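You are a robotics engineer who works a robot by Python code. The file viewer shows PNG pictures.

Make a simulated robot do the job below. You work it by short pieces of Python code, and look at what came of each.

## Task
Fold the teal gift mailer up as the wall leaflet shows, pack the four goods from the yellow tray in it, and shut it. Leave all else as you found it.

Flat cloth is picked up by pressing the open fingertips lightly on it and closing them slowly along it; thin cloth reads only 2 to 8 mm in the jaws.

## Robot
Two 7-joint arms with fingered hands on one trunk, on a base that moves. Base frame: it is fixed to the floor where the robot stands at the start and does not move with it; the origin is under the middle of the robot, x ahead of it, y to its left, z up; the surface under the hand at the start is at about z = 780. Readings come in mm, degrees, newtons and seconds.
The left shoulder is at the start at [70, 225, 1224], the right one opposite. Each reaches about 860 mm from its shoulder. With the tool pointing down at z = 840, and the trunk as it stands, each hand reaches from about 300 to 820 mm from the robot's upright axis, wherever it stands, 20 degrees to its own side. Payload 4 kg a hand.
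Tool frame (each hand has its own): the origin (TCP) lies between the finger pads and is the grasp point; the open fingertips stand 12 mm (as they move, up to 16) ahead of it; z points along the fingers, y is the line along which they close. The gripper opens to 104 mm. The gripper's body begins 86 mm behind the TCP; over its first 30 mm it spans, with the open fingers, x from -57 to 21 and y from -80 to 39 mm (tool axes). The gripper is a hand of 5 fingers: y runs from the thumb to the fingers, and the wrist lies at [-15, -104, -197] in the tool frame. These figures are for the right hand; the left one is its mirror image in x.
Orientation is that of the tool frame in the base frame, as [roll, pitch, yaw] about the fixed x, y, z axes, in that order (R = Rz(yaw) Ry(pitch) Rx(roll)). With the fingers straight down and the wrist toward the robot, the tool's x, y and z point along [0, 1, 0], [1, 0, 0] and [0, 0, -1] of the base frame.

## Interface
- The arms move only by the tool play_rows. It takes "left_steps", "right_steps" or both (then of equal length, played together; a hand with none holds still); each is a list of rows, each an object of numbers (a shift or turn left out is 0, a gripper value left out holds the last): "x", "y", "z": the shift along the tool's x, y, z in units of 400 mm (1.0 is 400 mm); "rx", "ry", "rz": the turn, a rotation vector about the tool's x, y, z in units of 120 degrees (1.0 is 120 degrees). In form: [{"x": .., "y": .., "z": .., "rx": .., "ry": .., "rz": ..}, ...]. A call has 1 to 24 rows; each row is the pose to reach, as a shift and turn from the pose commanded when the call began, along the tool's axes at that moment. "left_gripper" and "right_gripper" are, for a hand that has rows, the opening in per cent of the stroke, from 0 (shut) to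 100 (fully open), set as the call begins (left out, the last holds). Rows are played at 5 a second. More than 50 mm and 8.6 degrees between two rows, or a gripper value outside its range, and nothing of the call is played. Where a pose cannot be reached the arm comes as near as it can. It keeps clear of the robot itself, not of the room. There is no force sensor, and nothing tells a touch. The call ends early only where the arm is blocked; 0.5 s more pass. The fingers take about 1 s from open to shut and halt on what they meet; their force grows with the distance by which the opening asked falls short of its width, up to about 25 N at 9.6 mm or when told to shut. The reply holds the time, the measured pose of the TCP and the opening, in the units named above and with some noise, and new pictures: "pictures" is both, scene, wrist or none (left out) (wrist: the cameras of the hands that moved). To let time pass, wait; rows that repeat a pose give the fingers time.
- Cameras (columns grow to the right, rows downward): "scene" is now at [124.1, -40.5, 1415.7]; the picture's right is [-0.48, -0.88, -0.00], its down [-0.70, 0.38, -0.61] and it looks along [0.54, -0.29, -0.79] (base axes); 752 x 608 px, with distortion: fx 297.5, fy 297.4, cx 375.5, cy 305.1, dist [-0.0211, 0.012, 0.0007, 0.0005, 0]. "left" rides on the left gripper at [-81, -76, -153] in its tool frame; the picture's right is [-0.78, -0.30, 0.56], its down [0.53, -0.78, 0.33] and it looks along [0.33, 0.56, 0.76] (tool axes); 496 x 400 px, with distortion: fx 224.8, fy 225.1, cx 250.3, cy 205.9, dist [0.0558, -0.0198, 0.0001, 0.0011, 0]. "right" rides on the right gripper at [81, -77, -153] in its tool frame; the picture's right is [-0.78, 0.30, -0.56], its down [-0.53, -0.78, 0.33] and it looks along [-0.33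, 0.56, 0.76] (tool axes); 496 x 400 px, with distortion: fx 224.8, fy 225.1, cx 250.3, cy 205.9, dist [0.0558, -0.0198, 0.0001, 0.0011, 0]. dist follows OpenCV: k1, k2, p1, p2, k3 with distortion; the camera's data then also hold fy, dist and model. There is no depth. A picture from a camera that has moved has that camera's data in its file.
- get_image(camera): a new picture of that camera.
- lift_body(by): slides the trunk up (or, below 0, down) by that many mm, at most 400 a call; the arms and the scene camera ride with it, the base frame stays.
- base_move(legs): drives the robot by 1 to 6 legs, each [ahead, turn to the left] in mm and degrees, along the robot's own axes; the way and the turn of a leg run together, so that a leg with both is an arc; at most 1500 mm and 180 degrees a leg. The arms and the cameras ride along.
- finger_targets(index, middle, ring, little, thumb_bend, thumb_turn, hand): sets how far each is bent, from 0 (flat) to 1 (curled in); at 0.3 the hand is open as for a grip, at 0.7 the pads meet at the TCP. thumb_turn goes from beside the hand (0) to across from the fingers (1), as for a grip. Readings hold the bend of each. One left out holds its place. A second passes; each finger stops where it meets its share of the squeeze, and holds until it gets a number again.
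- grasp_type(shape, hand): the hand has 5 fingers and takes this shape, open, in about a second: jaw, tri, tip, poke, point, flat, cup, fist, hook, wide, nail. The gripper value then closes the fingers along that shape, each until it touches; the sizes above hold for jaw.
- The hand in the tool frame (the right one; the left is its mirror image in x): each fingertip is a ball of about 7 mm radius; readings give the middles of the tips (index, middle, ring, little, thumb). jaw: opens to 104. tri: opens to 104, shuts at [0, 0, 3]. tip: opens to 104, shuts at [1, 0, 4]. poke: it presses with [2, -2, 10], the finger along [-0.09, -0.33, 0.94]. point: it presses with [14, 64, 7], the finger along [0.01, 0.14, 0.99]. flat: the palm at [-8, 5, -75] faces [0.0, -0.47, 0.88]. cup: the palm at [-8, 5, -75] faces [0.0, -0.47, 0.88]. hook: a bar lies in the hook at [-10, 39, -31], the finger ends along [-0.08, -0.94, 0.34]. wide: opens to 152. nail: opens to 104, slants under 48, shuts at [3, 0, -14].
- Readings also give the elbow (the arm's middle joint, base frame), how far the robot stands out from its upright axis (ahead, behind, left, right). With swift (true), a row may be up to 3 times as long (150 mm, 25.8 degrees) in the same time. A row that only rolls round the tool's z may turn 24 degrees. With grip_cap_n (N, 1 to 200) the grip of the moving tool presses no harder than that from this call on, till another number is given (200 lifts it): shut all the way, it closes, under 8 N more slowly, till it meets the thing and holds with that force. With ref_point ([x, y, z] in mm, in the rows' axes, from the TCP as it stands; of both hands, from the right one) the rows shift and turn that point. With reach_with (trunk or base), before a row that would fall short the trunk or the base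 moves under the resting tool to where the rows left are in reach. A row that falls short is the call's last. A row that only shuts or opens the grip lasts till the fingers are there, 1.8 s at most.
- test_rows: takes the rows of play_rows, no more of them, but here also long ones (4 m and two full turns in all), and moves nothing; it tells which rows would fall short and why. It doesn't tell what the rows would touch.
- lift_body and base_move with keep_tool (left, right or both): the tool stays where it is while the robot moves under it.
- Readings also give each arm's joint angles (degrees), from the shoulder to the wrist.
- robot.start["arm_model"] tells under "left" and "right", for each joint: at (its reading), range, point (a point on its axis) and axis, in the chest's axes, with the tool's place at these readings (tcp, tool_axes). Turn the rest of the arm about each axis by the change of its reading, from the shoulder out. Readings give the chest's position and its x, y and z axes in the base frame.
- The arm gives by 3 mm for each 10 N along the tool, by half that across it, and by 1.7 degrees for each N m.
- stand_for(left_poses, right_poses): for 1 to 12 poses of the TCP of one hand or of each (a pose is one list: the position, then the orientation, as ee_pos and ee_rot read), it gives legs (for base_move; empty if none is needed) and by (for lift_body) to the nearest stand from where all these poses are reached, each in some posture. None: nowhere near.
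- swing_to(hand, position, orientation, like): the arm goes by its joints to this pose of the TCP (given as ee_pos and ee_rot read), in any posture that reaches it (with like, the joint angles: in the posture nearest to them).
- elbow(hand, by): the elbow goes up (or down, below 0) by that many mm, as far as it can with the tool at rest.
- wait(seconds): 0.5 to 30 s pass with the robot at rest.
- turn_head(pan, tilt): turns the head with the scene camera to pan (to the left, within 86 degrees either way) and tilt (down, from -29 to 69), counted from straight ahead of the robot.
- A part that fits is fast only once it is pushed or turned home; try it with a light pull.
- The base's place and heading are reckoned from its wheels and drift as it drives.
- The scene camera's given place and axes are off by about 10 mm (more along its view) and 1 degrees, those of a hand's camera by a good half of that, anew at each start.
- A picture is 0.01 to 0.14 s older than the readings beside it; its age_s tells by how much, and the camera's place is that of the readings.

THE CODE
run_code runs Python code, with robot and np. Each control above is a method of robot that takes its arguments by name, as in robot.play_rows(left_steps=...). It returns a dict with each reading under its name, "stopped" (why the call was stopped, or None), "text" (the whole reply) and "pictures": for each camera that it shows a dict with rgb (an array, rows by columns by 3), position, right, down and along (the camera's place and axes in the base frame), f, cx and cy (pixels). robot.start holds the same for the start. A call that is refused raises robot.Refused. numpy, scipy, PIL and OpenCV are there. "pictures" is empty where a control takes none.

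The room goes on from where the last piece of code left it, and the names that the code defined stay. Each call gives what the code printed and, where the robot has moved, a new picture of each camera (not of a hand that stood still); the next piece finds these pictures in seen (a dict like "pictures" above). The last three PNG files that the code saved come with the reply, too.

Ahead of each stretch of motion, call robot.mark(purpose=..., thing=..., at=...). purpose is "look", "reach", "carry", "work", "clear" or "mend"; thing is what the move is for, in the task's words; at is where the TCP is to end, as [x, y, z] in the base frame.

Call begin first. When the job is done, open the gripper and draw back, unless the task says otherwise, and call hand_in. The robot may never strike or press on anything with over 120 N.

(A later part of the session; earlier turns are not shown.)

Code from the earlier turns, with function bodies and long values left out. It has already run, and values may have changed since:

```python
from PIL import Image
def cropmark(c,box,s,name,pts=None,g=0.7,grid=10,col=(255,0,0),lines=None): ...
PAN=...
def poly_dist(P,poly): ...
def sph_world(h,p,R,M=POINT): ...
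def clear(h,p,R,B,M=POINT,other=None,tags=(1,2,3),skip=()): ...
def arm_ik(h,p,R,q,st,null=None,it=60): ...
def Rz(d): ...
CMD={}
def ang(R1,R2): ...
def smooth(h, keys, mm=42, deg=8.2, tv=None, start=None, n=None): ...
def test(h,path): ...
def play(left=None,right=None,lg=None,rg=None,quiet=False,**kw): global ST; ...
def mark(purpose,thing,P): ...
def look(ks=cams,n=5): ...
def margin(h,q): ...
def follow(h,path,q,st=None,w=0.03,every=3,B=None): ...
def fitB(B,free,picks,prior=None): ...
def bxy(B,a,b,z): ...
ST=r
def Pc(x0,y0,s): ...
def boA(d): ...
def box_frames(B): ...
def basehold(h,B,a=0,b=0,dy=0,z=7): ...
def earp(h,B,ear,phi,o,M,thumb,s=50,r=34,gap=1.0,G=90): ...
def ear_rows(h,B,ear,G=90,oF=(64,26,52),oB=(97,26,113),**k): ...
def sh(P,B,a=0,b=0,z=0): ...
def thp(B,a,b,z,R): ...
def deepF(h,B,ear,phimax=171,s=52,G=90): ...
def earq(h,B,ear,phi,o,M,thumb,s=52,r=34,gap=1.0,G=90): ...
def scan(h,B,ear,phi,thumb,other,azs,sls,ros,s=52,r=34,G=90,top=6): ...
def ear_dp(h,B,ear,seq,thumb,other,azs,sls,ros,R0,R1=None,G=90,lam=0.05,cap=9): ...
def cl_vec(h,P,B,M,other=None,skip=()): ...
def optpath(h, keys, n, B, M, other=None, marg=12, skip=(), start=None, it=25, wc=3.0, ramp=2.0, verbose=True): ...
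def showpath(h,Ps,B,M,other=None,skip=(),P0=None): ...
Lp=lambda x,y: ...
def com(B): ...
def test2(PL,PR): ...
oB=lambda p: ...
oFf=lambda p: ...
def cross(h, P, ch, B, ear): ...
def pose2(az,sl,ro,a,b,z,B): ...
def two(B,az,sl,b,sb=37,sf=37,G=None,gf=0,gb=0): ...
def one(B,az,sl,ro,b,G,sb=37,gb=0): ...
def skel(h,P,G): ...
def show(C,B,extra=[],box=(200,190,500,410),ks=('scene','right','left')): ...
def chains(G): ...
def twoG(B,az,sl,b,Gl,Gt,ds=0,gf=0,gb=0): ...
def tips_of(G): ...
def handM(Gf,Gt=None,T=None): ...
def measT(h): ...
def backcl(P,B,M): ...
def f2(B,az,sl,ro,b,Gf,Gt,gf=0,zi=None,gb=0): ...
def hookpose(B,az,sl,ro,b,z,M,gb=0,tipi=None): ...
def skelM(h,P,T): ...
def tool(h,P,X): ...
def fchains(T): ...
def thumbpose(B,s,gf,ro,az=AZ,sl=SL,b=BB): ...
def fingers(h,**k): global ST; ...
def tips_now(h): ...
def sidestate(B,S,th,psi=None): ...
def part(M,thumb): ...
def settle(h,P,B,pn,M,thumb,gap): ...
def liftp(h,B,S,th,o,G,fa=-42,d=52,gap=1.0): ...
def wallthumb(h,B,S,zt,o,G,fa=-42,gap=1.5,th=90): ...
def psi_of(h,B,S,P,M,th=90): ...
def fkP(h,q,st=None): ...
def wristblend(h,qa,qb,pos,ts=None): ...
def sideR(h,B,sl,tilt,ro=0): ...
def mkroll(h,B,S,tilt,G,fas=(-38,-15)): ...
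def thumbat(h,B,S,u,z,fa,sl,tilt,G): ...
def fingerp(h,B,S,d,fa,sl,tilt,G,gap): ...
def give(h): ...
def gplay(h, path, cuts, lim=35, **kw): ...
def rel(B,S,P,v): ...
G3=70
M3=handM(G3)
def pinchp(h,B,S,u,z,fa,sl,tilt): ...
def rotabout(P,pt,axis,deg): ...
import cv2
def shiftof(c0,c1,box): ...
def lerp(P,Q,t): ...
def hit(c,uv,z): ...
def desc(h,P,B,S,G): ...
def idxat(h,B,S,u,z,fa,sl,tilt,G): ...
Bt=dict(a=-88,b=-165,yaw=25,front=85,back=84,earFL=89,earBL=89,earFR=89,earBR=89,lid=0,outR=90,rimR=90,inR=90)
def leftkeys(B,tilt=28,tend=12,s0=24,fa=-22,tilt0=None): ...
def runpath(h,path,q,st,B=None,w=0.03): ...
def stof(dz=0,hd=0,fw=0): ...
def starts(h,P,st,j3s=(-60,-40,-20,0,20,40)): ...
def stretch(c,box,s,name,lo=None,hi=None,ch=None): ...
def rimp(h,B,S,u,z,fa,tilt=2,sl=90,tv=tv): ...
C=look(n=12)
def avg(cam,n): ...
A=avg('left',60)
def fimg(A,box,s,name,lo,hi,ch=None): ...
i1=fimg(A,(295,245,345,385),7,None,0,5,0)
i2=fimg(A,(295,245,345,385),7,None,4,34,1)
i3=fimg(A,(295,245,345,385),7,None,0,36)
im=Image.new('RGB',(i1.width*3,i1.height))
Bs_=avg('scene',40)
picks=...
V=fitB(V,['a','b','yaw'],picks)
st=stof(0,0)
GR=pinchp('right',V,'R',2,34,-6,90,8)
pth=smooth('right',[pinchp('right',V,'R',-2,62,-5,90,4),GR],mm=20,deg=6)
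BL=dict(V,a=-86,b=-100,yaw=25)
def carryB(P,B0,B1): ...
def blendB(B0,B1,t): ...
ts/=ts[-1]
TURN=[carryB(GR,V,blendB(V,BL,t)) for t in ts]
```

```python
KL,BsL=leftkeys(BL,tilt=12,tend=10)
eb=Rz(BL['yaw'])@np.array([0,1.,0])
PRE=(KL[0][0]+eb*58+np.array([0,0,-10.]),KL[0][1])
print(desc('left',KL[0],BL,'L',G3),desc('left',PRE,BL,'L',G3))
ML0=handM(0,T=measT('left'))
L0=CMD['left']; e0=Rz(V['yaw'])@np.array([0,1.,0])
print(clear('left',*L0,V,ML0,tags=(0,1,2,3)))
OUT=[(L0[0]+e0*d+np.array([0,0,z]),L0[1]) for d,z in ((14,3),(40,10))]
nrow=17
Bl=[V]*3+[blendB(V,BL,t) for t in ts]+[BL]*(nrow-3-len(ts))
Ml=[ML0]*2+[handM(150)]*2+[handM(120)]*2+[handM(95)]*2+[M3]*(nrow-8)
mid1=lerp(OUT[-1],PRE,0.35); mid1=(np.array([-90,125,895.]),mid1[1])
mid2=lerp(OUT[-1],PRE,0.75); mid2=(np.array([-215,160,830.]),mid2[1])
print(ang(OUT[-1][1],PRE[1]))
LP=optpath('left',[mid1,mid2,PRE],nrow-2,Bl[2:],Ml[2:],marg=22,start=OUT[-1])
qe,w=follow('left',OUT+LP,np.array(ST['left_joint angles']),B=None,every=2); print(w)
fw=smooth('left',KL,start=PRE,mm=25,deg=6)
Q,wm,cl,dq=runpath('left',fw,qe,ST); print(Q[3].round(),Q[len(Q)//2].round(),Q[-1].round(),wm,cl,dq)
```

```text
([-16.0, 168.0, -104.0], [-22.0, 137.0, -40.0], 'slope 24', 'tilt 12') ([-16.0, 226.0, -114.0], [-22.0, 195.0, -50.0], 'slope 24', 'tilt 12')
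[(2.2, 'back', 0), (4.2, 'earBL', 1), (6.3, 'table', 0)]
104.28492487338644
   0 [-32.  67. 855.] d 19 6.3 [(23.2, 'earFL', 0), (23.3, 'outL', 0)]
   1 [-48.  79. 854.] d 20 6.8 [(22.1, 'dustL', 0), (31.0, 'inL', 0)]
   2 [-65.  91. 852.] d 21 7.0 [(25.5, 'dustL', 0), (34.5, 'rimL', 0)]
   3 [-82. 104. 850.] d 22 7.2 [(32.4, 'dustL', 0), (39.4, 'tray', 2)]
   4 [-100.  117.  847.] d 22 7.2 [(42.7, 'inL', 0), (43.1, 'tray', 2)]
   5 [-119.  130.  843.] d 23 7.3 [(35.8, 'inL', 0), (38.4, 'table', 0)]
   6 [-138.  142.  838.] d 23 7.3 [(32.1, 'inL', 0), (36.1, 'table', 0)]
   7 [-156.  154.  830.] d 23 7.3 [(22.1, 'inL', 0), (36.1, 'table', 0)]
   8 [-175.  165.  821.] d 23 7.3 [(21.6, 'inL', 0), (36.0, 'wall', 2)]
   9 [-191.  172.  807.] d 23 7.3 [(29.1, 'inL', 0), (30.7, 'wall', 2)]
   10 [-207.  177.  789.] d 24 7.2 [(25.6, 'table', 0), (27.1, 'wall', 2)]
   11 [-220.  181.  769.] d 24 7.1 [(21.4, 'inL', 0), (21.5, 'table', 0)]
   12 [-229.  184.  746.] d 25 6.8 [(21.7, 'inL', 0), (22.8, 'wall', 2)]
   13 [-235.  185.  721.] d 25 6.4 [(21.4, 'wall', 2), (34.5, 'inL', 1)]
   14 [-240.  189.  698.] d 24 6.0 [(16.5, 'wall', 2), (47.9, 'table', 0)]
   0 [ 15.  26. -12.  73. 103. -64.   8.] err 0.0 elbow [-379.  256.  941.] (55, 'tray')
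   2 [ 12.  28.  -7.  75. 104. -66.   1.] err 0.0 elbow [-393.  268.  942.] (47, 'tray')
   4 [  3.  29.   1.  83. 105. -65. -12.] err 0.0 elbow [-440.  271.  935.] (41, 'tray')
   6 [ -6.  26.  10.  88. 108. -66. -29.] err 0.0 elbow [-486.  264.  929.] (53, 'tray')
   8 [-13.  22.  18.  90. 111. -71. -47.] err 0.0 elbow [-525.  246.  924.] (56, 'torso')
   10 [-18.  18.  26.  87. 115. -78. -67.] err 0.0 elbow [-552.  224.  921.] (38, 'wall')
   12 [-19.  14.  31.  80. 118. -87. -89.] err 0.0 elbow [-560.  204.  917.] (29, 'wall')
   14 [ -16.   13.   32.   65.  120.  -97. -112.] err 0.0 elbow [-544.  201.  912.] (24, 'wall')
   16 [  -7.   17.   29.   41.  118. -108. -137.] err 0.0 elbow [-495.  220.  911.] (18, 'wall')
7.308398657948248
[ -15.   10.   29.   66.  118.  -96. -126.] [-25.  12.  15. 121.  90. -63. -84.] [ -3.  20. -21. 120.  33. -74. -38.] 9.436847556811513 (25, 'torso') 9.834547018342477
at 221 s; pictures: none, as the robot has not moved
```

```python
def leftkeys(B,tilt=14,tend=10,fa=-24):
    h,S='left','L'; K=[]; Bs=[]
    for th,d,sl in [(0,58,24),(12,57,25),(24,56,28),(36,53,33),(48,48,40),(60,42,45),(72,35,48)]:
        Bx=sidestate(B,S,th); K.append(fingerp(h,Bx,S,d,fa,sl,tilt,G3,0.5 if th else 2.5)); Bs.append(Bx)
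    K.append(thumbat(h,B,S,-34,58,fa+8,50,tilt,G3))
    for u,z,sl,t in [(-15,58,52,0),(-12.5,58,57,.1),(-12.5,57,63,.25),(-12.5,56,69,.4),(-12.5,54,75,.55),(-12.5,50,82,.7)]:
        K.append(thumbat(h,B,S,u,z,fa+8,sl,tilt+(tend-tilt)*t,G3))
    K.append(pinchp(h,B,S,4.5,17.5,fa+8,90,tend))
    return K,Bs
BL=dict(V,a=-86,b=-125,yaw=25)
KL,BsL=leftkeys(BL)
for i,P in enumerate(KL[:7]):
    Bx=BsL[i]; S_w=sph_world('left',*P,M3); Rr,tt=box_frames(Bx)['inL']; dd=poly_dist((S_w[:,:3]-tt)@Rr,PAN['inL'][3])-S_w[:,3]; j=dd.argmin()
    print(P[0].round(),desc('left',P,BL,'L',G3),'contact',M3[j,:3].round(),((S_w[j,:3]-tt)@Rr).round(),clear('left',*P,None,M3,tags=(0,1,2,3))[0])
PRE=idxat('left',BL,'L',-182,-24,-24,27,14,G3)
ts=np.cumsum([.6,1,1,1,1,1,1,.6]); ts/=ts[-1]
TURN=[carryB(GR,V,blendB(V,BL,t)) for t in ts]
nrow=17
Bl=[V]*3+[blendB(V,BL,t) for t in ts]+[BL]*(nrow-3-len(ts))
mid1=lerp(OUT[-1],PRE,0.35); mid1=(np.array([-90,110,875.]),mid1[1])
mid2=lerp(OUT[-1],PRE,0.75); mid2=(np.array([-205,145,830.]),mid2[1])
LP=optpath('left',[mid1,mid2,PRE],nrow-2,Bl[2:],Ml[2:],marg=25,start=OUT[-1])
qe,w=follow('left',OUT+LP,np.array(ST['left_joint angles']),B=None,every=2); print(w)
fw=smooth('left',KL,start=PRE,mm=25,deg=6)
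Q,wm,cl,dq=runpath('left',fw,qe,ST); print(Q[3].round(),Q[len(Q)//2].round(),Q[-1].round(),wm,cl,dq)
print(test('left',OUT+LP)); print(test('right',TURN))
ORh=sph_world('right',*TURN[-1],handM(18))
print([clear('left',*P,None,M3,other=ORh,tags=(0,1,2,3),skip=('table',))[0] for P in KL[7:]])
```

```text
[-219.  114.  709.] ([-18.0, 172.0, -102.0], [-24.0, 141.0, -39.0], 'slope 24', 'tilt 14') contact [-10.  53. -27.] [-16. 278. -10.] (26.5, 'table', 0)
[-220.  117.  749.] ([-18.0, 175.0, -62.0], [-24.0, 143.0, 1.0], 'slope 25', 'tilt 14') contact [-10.  50. -20.] [-14. 276.  -9.] (29.9, 'table', 0)
[-218.  113.  784.] ([-18.0, 172.0, -27.0], [-24.0, 137.0, 34.0], 'slope 28', 'tilt 14') contact [-11.  48. -13.] [-12. 272. -11.] (47.1, 'table', 0)
[-212.   99.  822.] ([-18.0, 160.0, 13.0], [-24.0, 120.0, 70.0], 'slope 33', 'tilt 14') contact [-11.  48. -13.] [-12. 271. -11.] (59.1, 'table', 0)
[-202.   78.  851.] ([-18.0, 140.0, 44.0], [-24.0, 93.0, 96.0], 'slope 40', 'tilt 14') contact [-11.  48. -13.] [-12. 268. -11.] (64.6, 'table', 0)
[-190.   52.  868.] ([-18.0, 114.0, 63.0], [-24.0, 63.0, 111.0], 'slope 45', 'tilt 14') contact [-11.  46.  -6.] [-10. 255. -11.] (70.7, 'table', 0)
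[-177.   25.  874.] ([-18.0, 85.0, 70.0], [-24.0, 32.0, 116.0], 'slope 48', 'tilt 14') contact [ 6. 34.  4.] [-24. 230. -10.] (70.8, 'table', 0)
   0 [-29.  68. 856.] d 17 6.2 [(24.5, 'outL', 0), (24.8, 'earFL', 0)]
   1 [-43.  79. 854.] d 18 6.7 [(24.8, 'dustL', 0), (31.6, 'inL', 0)]
   2 [-59.  90. 852.] d 19 7.0 [(26.0, 'dustL', 0), (34.0, 'inL', 0)]
   3 [-76. 100. 850.] d 19 7.1 [(32.0, 'dustL', 0), (40.6, 'inL', 0)]
   4 [-93. 110. 847.] d 20 7.2 [(42.3, 'inL', 0), (43.8, 'table', 0)]
   5 [-110.  119.  843.] d 20 7.2 [(36.7, 'inL', 0), (38.3, 'table', 0)]
   6 [-128.  129.  838.] d 21 7.3 [(33.4, 'inL', 0), (35.3, 'table', 0)]
   7 [-146.  138.  832.] d 21 7.3 [(24.8, 'inL', 0), (31.1, 'table', 0)]
   8 [-163.  147.  823.] d 21 7.3 [(24.8, 'inL', 0), (33.2, 'table', 0)]
   9 [-180.  153.  811.] d 22 7.3 [(31.4, 'inL', 0), (38.4, 'table', 0)]
   10 [-195.  159.  797.] d 22 7.3 [(29.7, 'table', 0), (34.4, 'inL', 0)]
   11 [-210.  163.  781.] d 22 7.2 [(24.8, 'table', 0), (29.5, 'inL', 0)]
   12 [-222.  165.  763.] d 22 7.0 [(24.6, 'inL', 0), (25.5, 'table', 0)]
   13 [-231.  161.  743.] d 22 6.7 [(24.4, 'inL', 0), (33.4, 'table', 0)]
   14 [-237.  153.  726.] d 21 6.2 [(26.1, 'inL', 1), (43.3, 'table', 0)]
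   0 [ 15.  26. -12.  73. 103. -64.   8.] err 0.0 elbow [-379.  256.  941.] (55, 'tray')
   2 [ 13.  29.  -7.  75. 104. -66.   1.] err 0.0 elbow [-391.  268.  943.] (48, 'tray')
   4 [  4.  29.  -0.  82. 105. -65. -12.] err 0.0 elbow [-434.  272.  936.] (43, 'tray')
   6 [ -5.  27.   8.  88. 106. -65. -27.] err 0.0 elbow [-479.  265.  929.] (51, 'tray')
   8 [-12.  23.  16.  91. 109. -68. -45.] err 0.0 elbow [-520.  247.  924.] (57, 'torso')
   10 [-17.  18.  23.  91. 112. -74. -65.] err 0.0 elbow [-549.  224.  920.] (46, 'torso')
   12 [-20.  14.  28.  85. 116. -82. -86.] err 0.0 elbow [-564.  201.  917.] (36, 'torso')
   14 [ -19.   11.   31.   76.  118.  -91. -108.] err 0.0 elbow [-564.  189.  914.] (31, 'torso')
   16 [ -17.   10.   30.   65.  118.  -97. -129.] err 0.0 elbow [-551.  181.  908.] (27, 'torso')
17.571495717294084
[ -19.    6.   28.   75.  118.  -92. -125.] [-27.   9.  12. 123.  87. -60. -85.] [ -2.  16. -23. 120.  29. -75. -37.] 17.867711685143846 (15, 'torso') 10.182852177559496
every row is in reach
every row is in reach
[(147.9, 'other', 0), (127.6, 'other', 0), (120.0, 'other', 1), (113.3, 'other', 1), (107.2, 'other', 1), (102.1, 'other', 1), (95.2, 'other', 1), (104.7, 'other', 1)]
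at 221 s; pictures: scene
```

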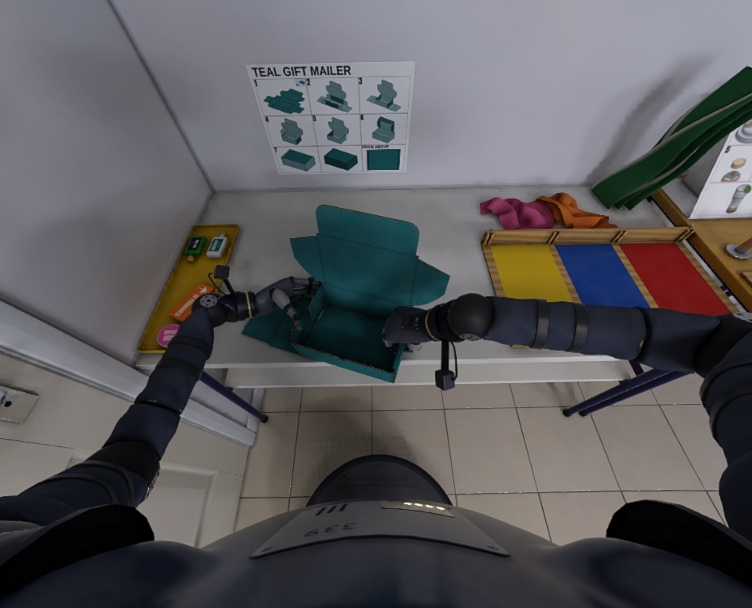

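```python
mark('clear','left ears of the mailer',LP[0])
play(left=OUT+LP[:1])
mark('reach','left side wall of the mailer',PRE)
play(left=LP[1:],right=TURN,lg=37)
print(ST['left_fingertips'],ST['left_shape'],give('right'))
C=look()
show(C,BL,box=(230,190,530,410))
```

```text
stopped: None t 222.4 chest z 1223.2
  left tcp [-28.9  67.6 856.9] off [ 0.3 -0.3  1.2] 0.2 deg w 123.7 idx [ 23.3  51.2 851.8] thumb [-104.8  101.3  863.7] elbow [-392.  269.  944.] 
     q [13.0, 29.4, -9.0, 74.4, 105.3, -65.5, 1.4] bend [0.34, 0.32, 0.32, 0.0, 0.0, 1.0]
stopped: None t 225.7 chest z 1223.5
  left tcp [-236.7  152.4  725.8] off [ 0.  -0.6  0.3] 0.4 deg w 57.3 idx [-232.7  131.3  754.7] thumb [-241.6  165.2  691.9] elbow [-556.  198.  915.] 
     q [-18.3, 12.8, 24.6, 64.5, 123.7, -94.2, -131.6] bend [0.48, 0.48, 0.48, 0.49, 0.47, 1.0]
  right tcp [ -45.2 -228.4  814.8] off [-0.2 -0.1 -0.5] 0.1 deg w 0.9 idx [ -53.3 -221.1  809.1] thumb [ -43.1 -237.4  811.9] elbow [-231. -520. 1111.] 
     q [66.3, 37.4, -90.7, 80.4, 112.1, -57.5, -89.7] bend [0.66, 0.7, 0.71, 0.72, 0.68, 1.0]
[[-6.4, 35.2, 4.2], [10.2, 35.1, 3.8], [27.4, 35.8, 1.0], [43.5, 37.3, -12.2], [0.1, -36.4, 3.1]] wide 2.661089629770758
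at 226 s; pictures: scene, right, left, s.png, r.png, l.png
```

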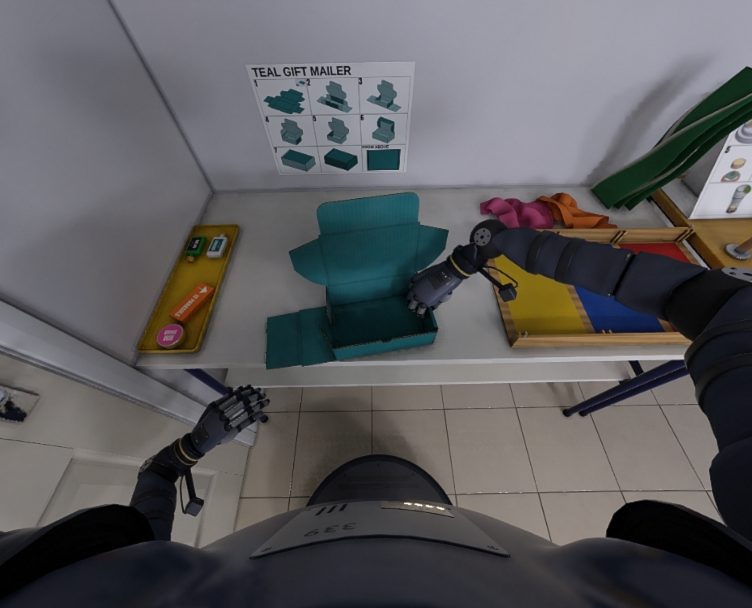

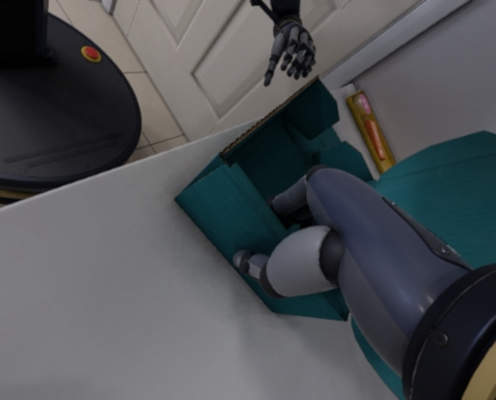

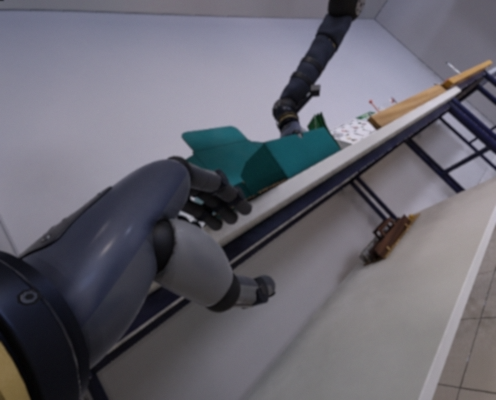

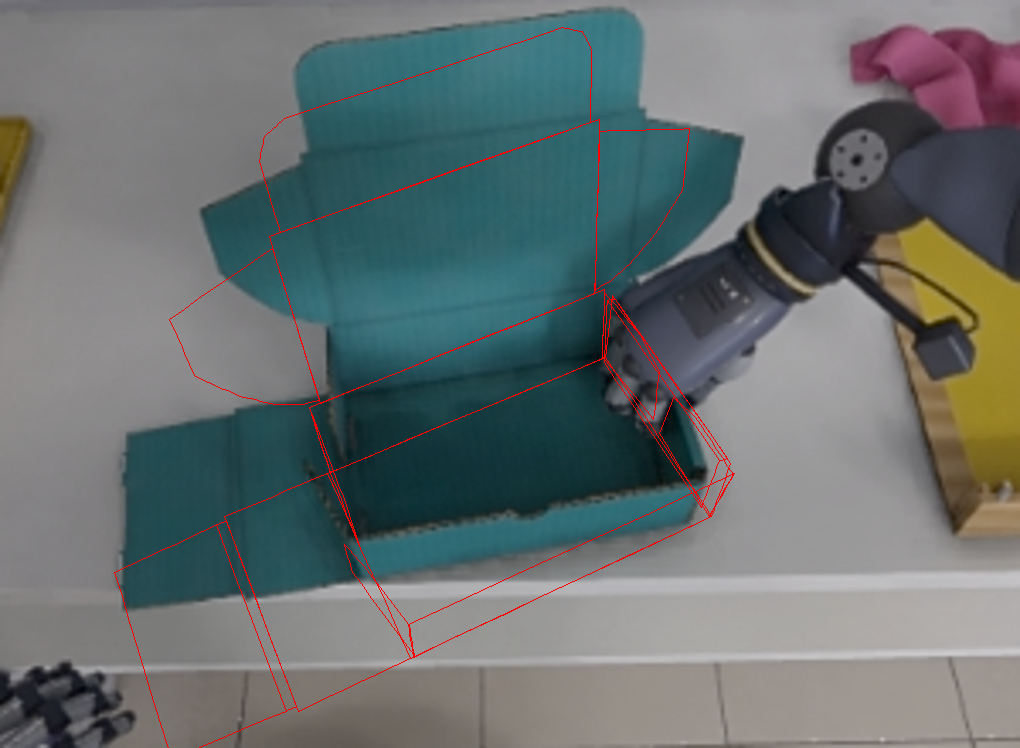

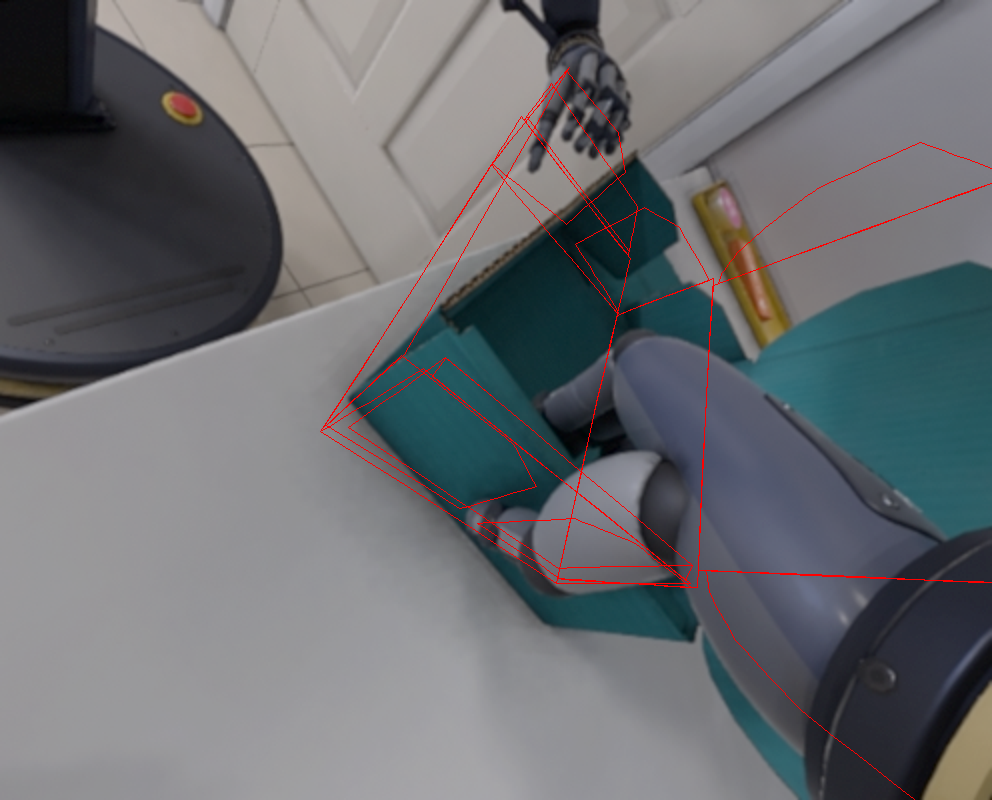

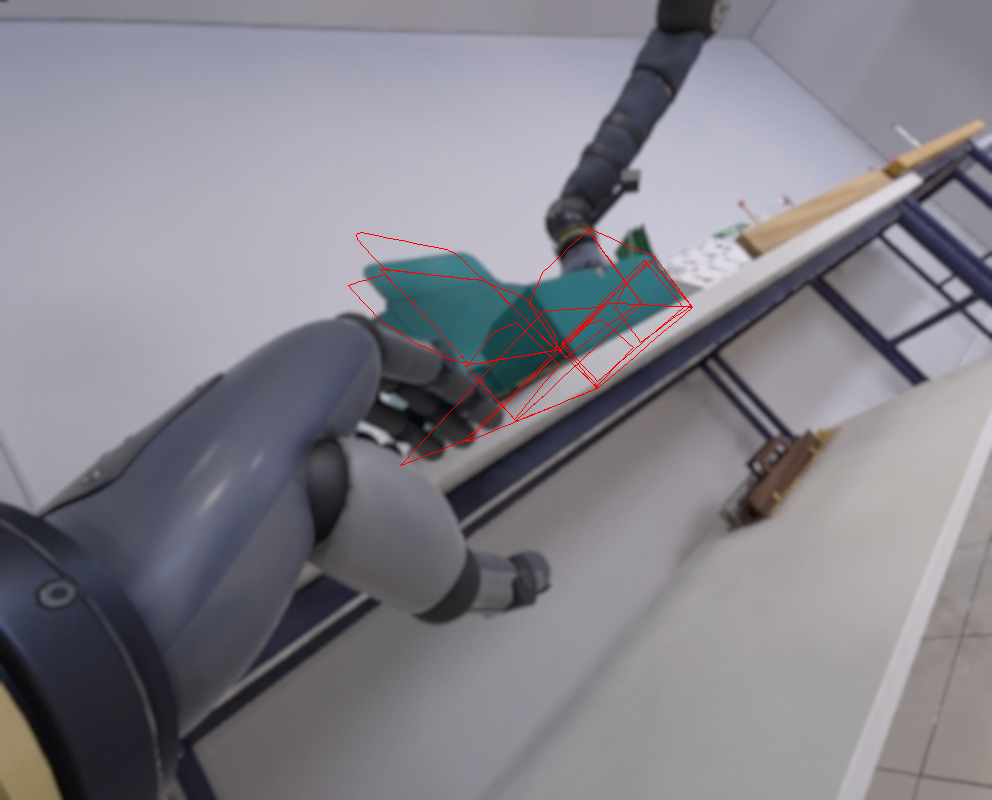

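```python
S5=Pc(230,190,3.4)
picks=[(C['scene'],'inL',(-67.5,268.5),S5(124,610)),(C['scene'],'inL',(67.5,268.5),S5(126,434)),(C['scene'],'outL',(-74.5,189),S5(248,600)),(C['scene'],'outL',(74.5,189),S5(236,408)),(C['scene'],'base',(-74.5,-113),S5(697,523)),
(C['scene'],'dustR',(265,-168),S5(744,136)),(C['scene'],'dustL',(265,168),S5(200,210)),(C['right'],'base',(-74.5,-113),Lp(349,399)),(C['right'],'front',(-149,111),Lp(634,153)),(C['right'],'front',(-149,-111),Lp(443,308)),(C['right'],'outR',(74.5,-189),Lp(693,641)),(C['right'],'base',(74.5,-113),Lp(548,623))]
V2=fitB(dict(V,a=-58,b=-117,yaw=9),['a','b','yaw','front','back'],picks)
show(C,V2,box=(230,190,530,410),ks=('scene','right'))
print(ST['right_fingertips'])
print(clear('right',*CMD['right'],V2,handM(18),skip=('inR','outR','earFR','earBR','rimR','table','base')))
print(com(V2))
```

```text
{'a': -54.3, 'b': -116.7, 'yaw': 9.1, 'back': 84.8, 'front': 83.1, 'earFR': 89, 'earFL': 78, 'earBR': 87.5, 'lid': 0, 'earBL': 87, 'outR': 90.7, 'rimR': 68, 'inR': 113} res [0.9 0.3 1.6 0.7 3.5 0.9 0.9 2.2 0.9 3.2 3.9 1.6]
[[5.0, 10.1, 5.1], [-11.2, 6.5, 4.4], [-27.2, 3.0, -0.9], [-41.9, 2.5, -12.1], [2.3, -9.0, 2.6]]
[(41.0, 'front', 1), (46.8, 'dustR', 2), (46.9, 'back', 1)]
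[27.1  9.7 67.5]
at 226 s; pictures: s.png, r.png
```

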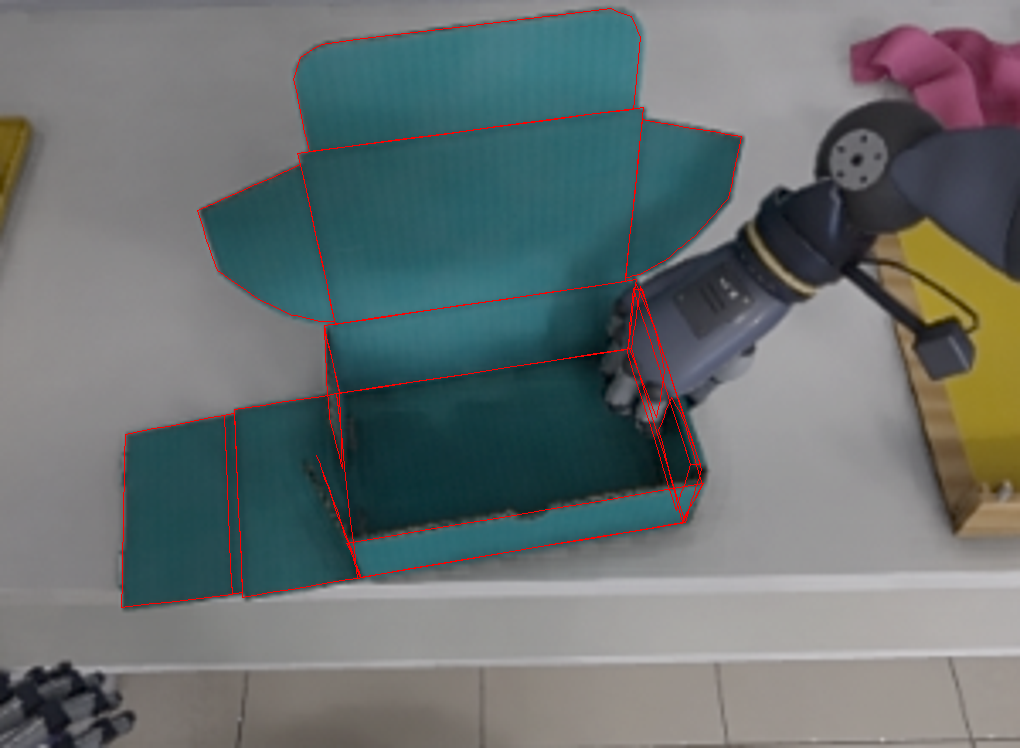

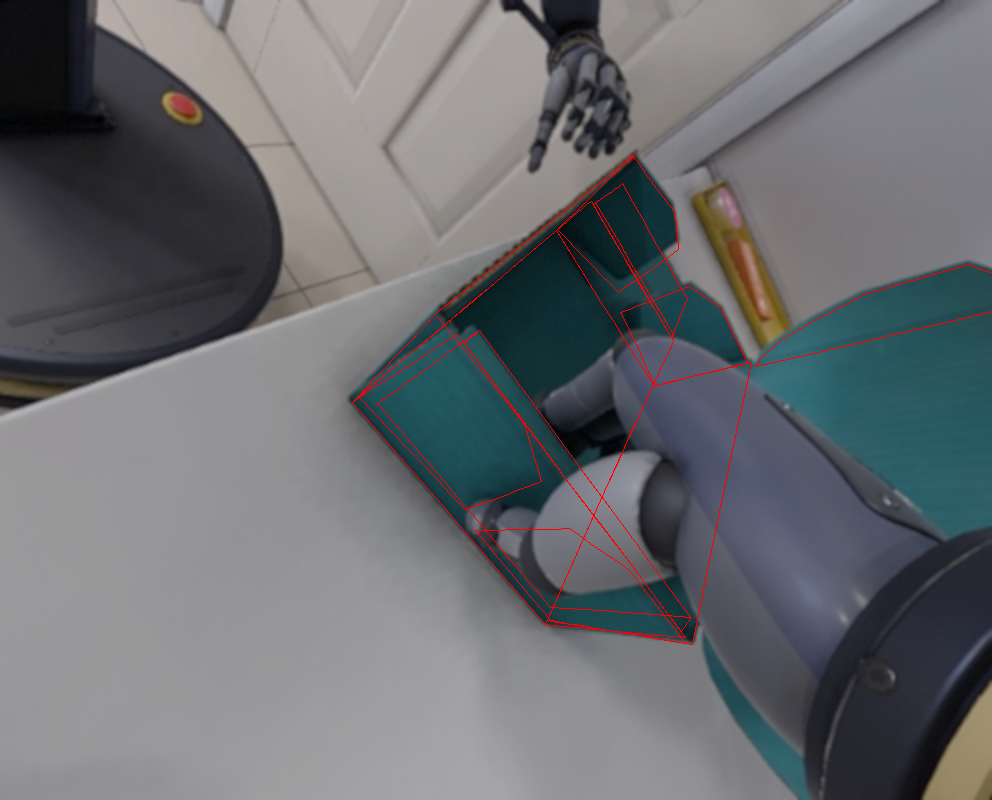

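```python
P0=CMD['right']
T2=[rotabout(P0,P0[0],[0,0,1],d) for d in (4,9.5,15,19)]
print(test('right',T2)); follow('right',T2,np.array(ST['right_joint angles']),B=None,every=3)
print(clear('right',*T2[-1],dict(V2,a=-80,b=-122,yaw=20),handM(18),skip=('inR','outR','earFR','earBR','rimR','table','base')))
mark('work','mailer',T2[-1])
play(right=T2)
print(ST['right_fingertips'])
C=look()
show(C,BL,box=(230,190,530,410))
```

```text
every row is in reach
   0 [ 65.  36. -88.  79. 111. -62. -93.] err 0.0 elbow [-231. -518. 1106.] (115, 'torso')
   3 [  63.   31.  -82.   72.  109.  -75. -106.] err 0.0 elbow [-221. -493. 1092.] (107, 'torso')
[(31.0, 'dustR', 2), (42.6, 'front', 1), (46.7, 'back', 1)]
stopped: None t 226.9 chest z 1221.6
  right tcp [ -45.  -228.8  815.8] off [-0.1 -0.5  0.5] 0.2 deg w 1.3 idx [ -54.  -224.8  810.1] thumb [ -38.4 -235.9  812.6] elbow [-212. -493. 1115.] 
     q [67.9, 31.5, -91.0, 71.6, 115.5, -71.2, -107.8] bend [0.67, 0.7, 0.71, 0.72, 0.68, 1.0]
[[4.4, 9.1, 5.2], [-10.3, 7.3, 3.7], [-26.3, 4.6, 0.1], [-41.9, 2.5, -12.1], [0.6, -9.7, 3.1]]
at 227 s; pictures: scene, right, s.png, r.png, l.png
```

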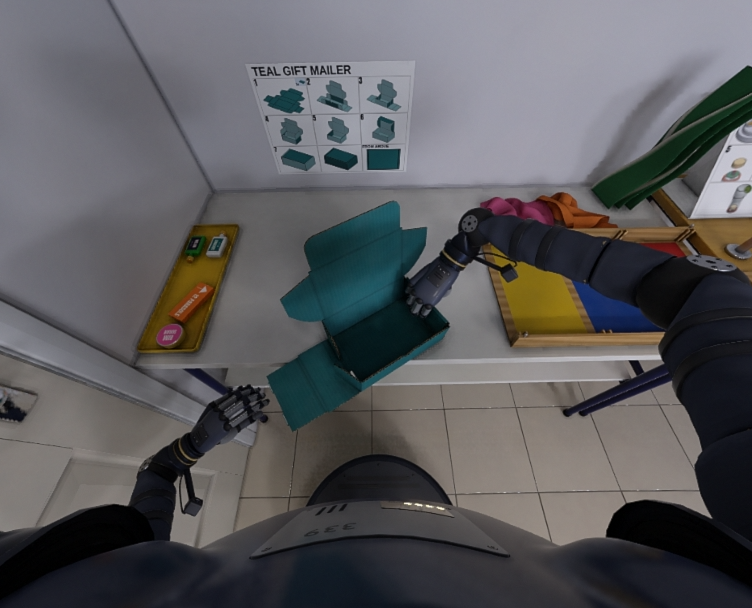

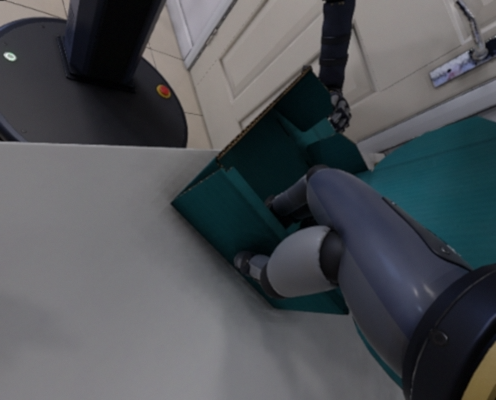

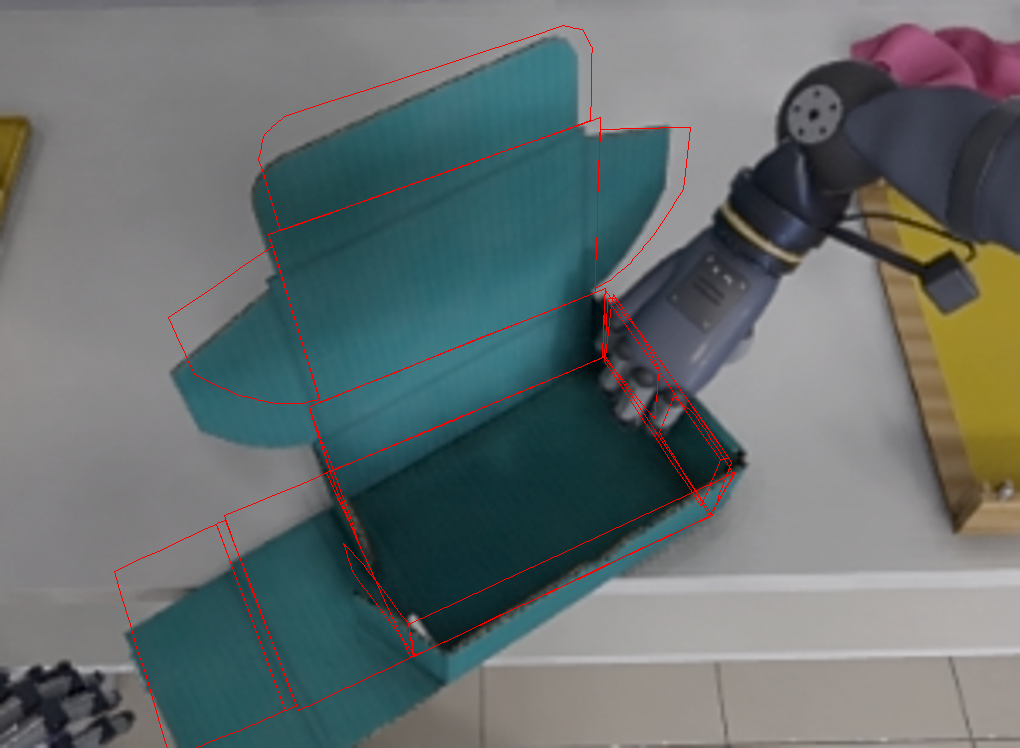

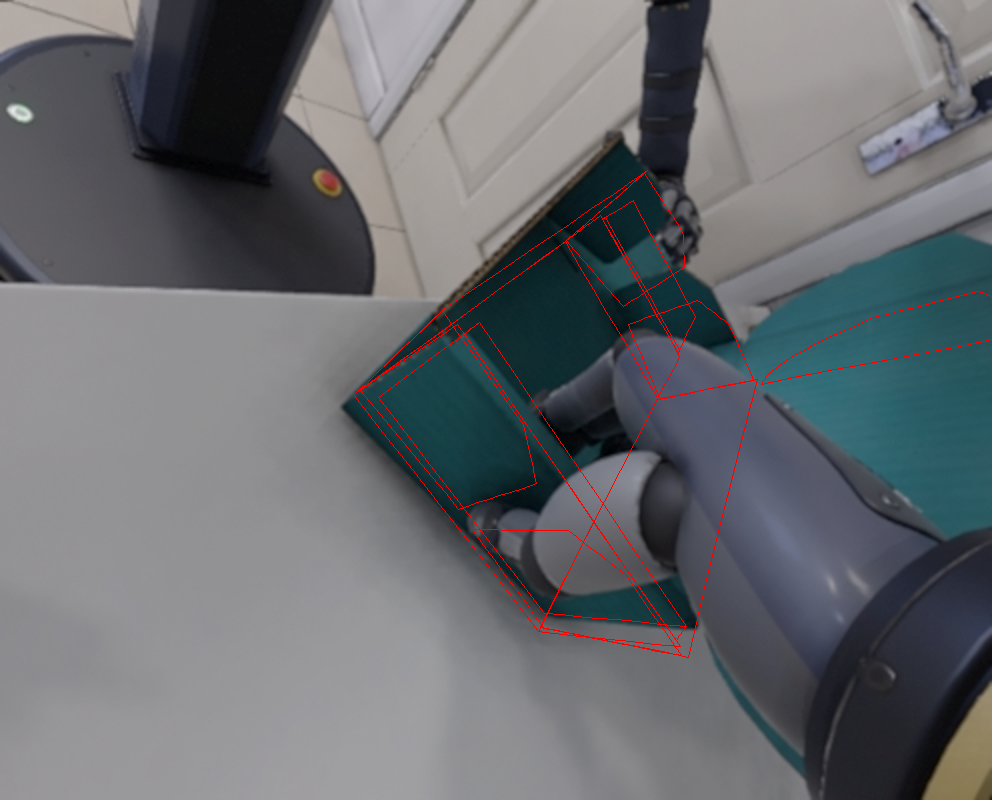

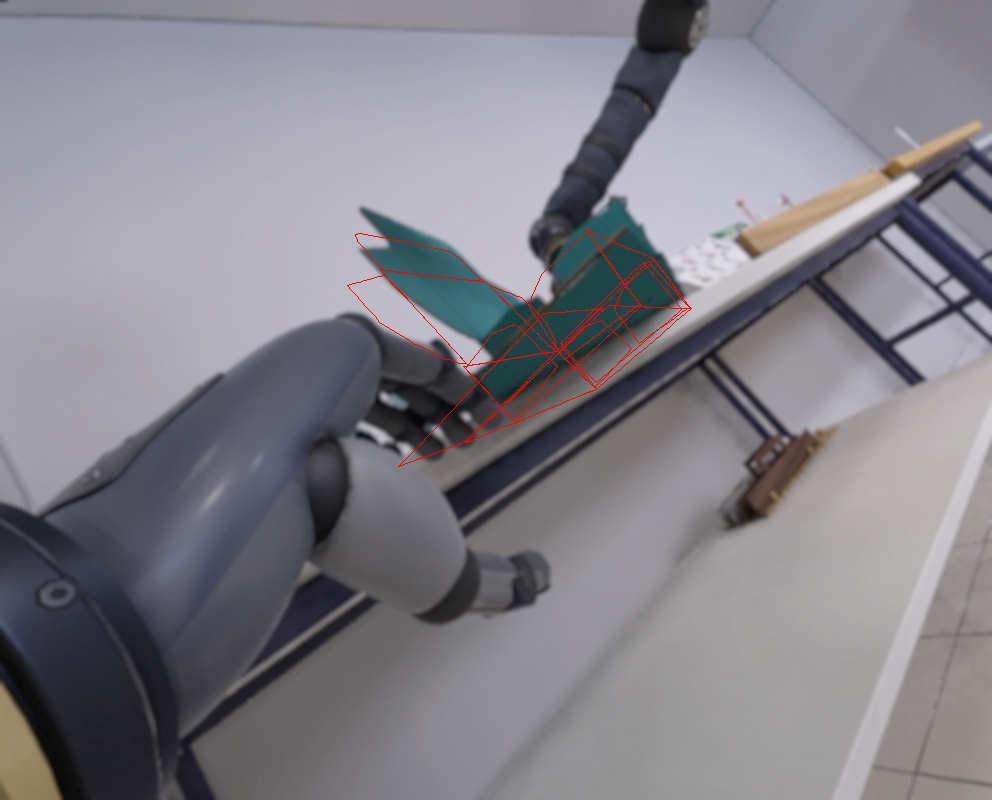

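```python
picks=[(C['scene'],'inL',(-67.5,268.5),(292,431)),(C['scene'],'inL',(67.5,268.5),S5(124,634)),(C['scene'],'base',(-74.5,113),S5(446,684)),(C['scene'],'front',(-149,-111),S5(744,462)),(C['scene'],'front',(-149,111),S5(446,652)),
(C['scene'],'dustR',(265,-168),S5(668,126)),(C['scene'],'dustL',(265,168),S5(171,372)),(C['right'],'base',(-74.5,-113),Lp(342,407)),(C['right'],'front',(-149,111),Lp(613,132)),(C['right'],'front',(-149,-111),Lp(434,318)),(C['right'],'outR',(74.5,-189),Lp(696,627)),(C['right'],'base',(74.5,-113),Lp(548,615)),(C['left'],'front',(-149,111),Lp(618,196))]
V=fitB(dict(V2,a=-98,b=-135,yaw=32),['a','b','yaw','front','back','outL'],picks)
show(C,V,box=(230,190,530,440),ks=('scene','left'))
V['outL']=0
for tilt in (2,7,12):
    KL,BsL=leftkeys(V,tilt=tilt,tend=8)
    PRE2=idxat('left',V,'L',-176,-30,-24,26,tilt,G3)
    fw=smooth('left',[PRE2]+KL,mm=25,deg=6)
    Q,wm,cl,dq=runpath('left',fw,np.array(ST['left_joint angles']),ST); print(tilt,Q[3].round(),Q[len(Q)//2].round(),Q[-1].round(),wm,cl,dq)
print(desc('left',CMD['left'],V,'L',G3))
```

```text
{'a': -97.2, 'b': -129.3, 'yaw': 32.3, 'back': 84.6, 'front': 83.1, 'earFR': 89, 'earFL': 78, 'earBR': 87.5, 'lid': 0, 'earBL': 87, 'outR': 90.7, 'rimR': 68, 'inR': 113, 'outL': -0.1} res [1.  1.2 1.7 1.6 2.1 0.8 1.3 2.  3.5 3.5 3.7 0.9 3.1]
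2 [ -19.    7.   23.   64.  120.  -95. -130.] [-32.  10.  14. 125.  93. -62. -82.] [ -5.  15. -26. 123.  21. -75. -27.] 16.271158522157464 (16, 'torso') 10.740304557927239
7 [ -21.    5.   25.   66.  120.  -94. -133.] [-35.   6.  15. 126.  92. -60. -86.] [ -6.  13. -24. 123.  20. -76. -30.] 15.257355926926127 (8, 'torso') 11.089321343484713
12 [ -22.    2.   27.   68.  120.  -93. -136.] [-37.   3.  14. 128.  90. -58. -91.] [ -7.  11. -23. 123.  20. -77. -32.] 14.243384053222087 (-1, 'torso') 11.380762305908242
([35.0, 213.0, -85.0], [25.0, 180.0, -24.0], 'slope 26', 'tilt 7')
at 227 s; pictures: s.png, l.png
```

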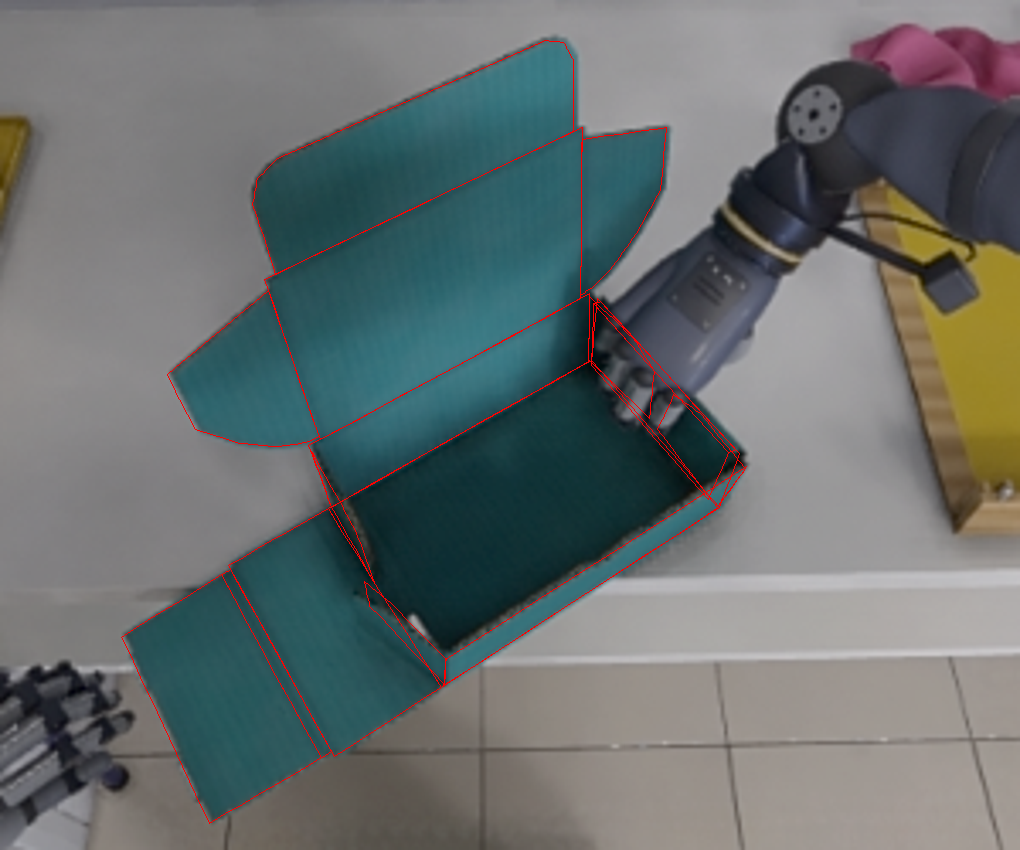

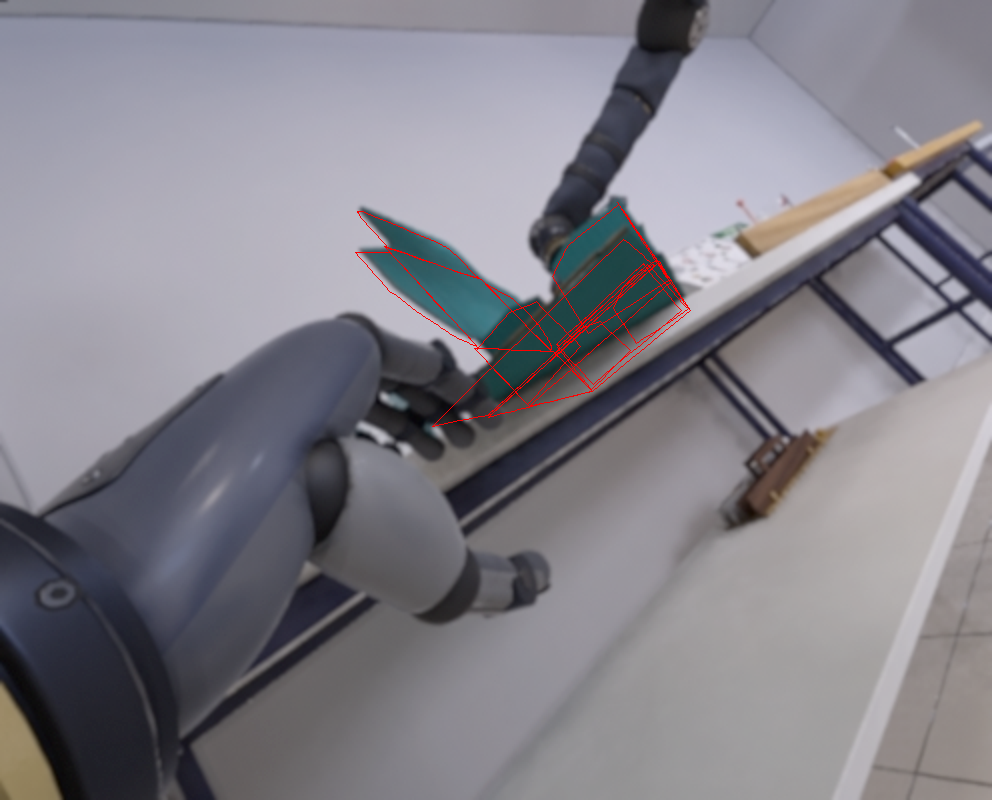

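```python
KL,BsL=leftkeys(V,tilt=4,tend=8,fa=-18)
PRE2=idxat('left',V,'L',-165,-35,-6,25,5,G3)
LIFTL=smooth('left',[PRE2]+KL[:7],mm=28,deg=6)
for P in LIFTL: print(desc('left',P,V,'L',G3),clear('left',*P,V,M3,tags=(0,1,2,3))[:2])
print(test('left',LIFTL))
```

```text
([17.0, 208.0, -92.0], [9.0, 176.0, -30.0], 'slope 26', 'tilt 6') [(21.5, 'inL', 1), (55.0, 'table', 0)]
([-3.0, 190.0, -99.0], [-9.0, 159.0, -36.0], 'slope 25', 'tilt 5') [(13.9, 'inL', 1), (60.3, 'table', 0)]
([-12.0, 172.0, -97.0], [-18.0, 141.0, -34.0], 'slope 24', 'tilt 4') [(-0.2, 'inL', 1), (57.6, 'table', 0)]
([-12.0, 174.0, -70.0], [-18.0, 143.0, -7.0], 'slope 25', 'tilt 4') [(-8.1, 'inL', 0), (53.0, 'rimL', 0)]
([-12.0, 173.0, -42.0], [-18.0, 141.0, 20.0], 'slope 27', 'tilt 4') [(10.3, 'inL', 0), (52.6, 'rimL', 0)]
([-12.0, 169.0, -15.0], [-18.0, 133.0, 46.0], 'slope 30', 'tilt 4') [(12.5, 'inL', 0), (59.0, 'rimL', 0)]
([-12.0, 160.0, 11.0], [-18.0, 121.0, 69.0], 'slope 33', 'tilt 4') [(3.5, 'inL', 0), (69.6, 'rimL', 0)]
([-12.0, 147.0, 35.0], [-18.0, 102.0, 89.0], 'slope 38', 'tilt 4') [(26.3, 'inL', 0), (64.4, 'rimL', 0)]
([-12.0, 128.0, 54.0], [-18.0, 79.0, 105.0], 'slope 43', 'tilt 4') [(45.4, 'inL', 0), (61.8, 'rimL', 0)]
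([-12.0, 104.0, 66.0], [-18.0, 53.0, 113.0], 'slope 46', 'tilt 4') [(51.2, 'dustL', 1), (53.0, 'earFL', 0)]
([-12.0, 86.0, 70.0], [-18.0, 33.0, 116.0], 'slope 48', 'tilt 4') [(42.6, 'earFL', 0), (48.9, 'dustL', 1)]
every row is in reach
at 227 s; pictures: scene
```

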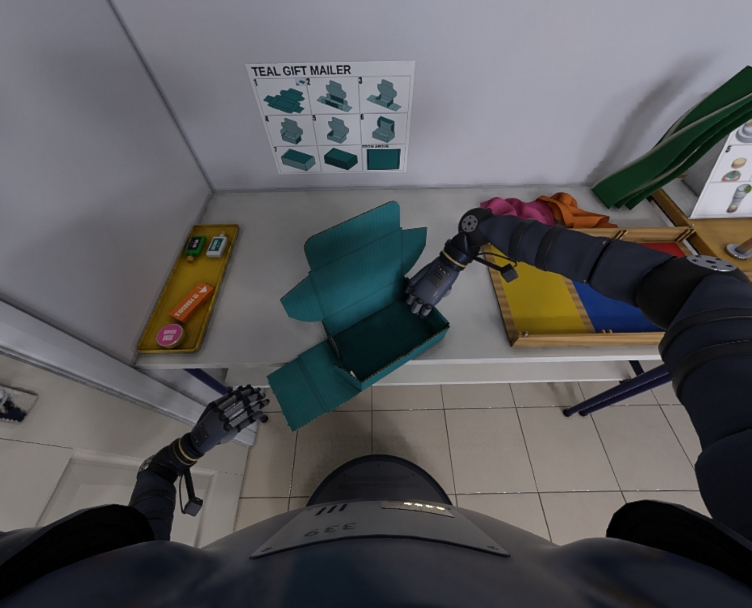

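```python
LIFTL[2]=(LIFTL[2][0]+np.array([0,0,-6.]),LIFTL[2][1]); LIFTL[1]=(LIFTL[1][0]+np.array([0,0,-2.]),LIFTL[1][1])
mark('work','left side wall of the mailer',LIFTL[-1])
ok=gplay('left',LIFTL[:8],[],lim=30)
print(give('right'),ST['right_fingertips'])
C=look()
show(C,sidestate(V,'L',43),box=(230,190,530,440))
```

```text
stopped: None t 229.0 chest z 1223.7
  left tcp [-236.1   67.   843.1] off [-0.1 -0.2  0.2] 0.3 deg w 57.1 idx [-227.8   42.2  867.9] thumb [-246.4   84.2  812.6] elbow [-649.  214.  960.] 
     q [-37.4, 16.1, 14.9, 112.8, 117.1, -61.3, -104.9] bend [0.48, 0.48, 0.48, 0.49, 0.47, 1.0]
   force est 2 N after row 8
9.185166511019487 [[5.8, 8.1, 4.1], [-10.3, 6.0, 4.1], [-27.2, 3.4, -1.6], [-41.9, 2.5, -12.1], [-0.2, -11.3, 2.9]]
at 229 s; pictures: scene, left, s.png, r.png, l.png
```

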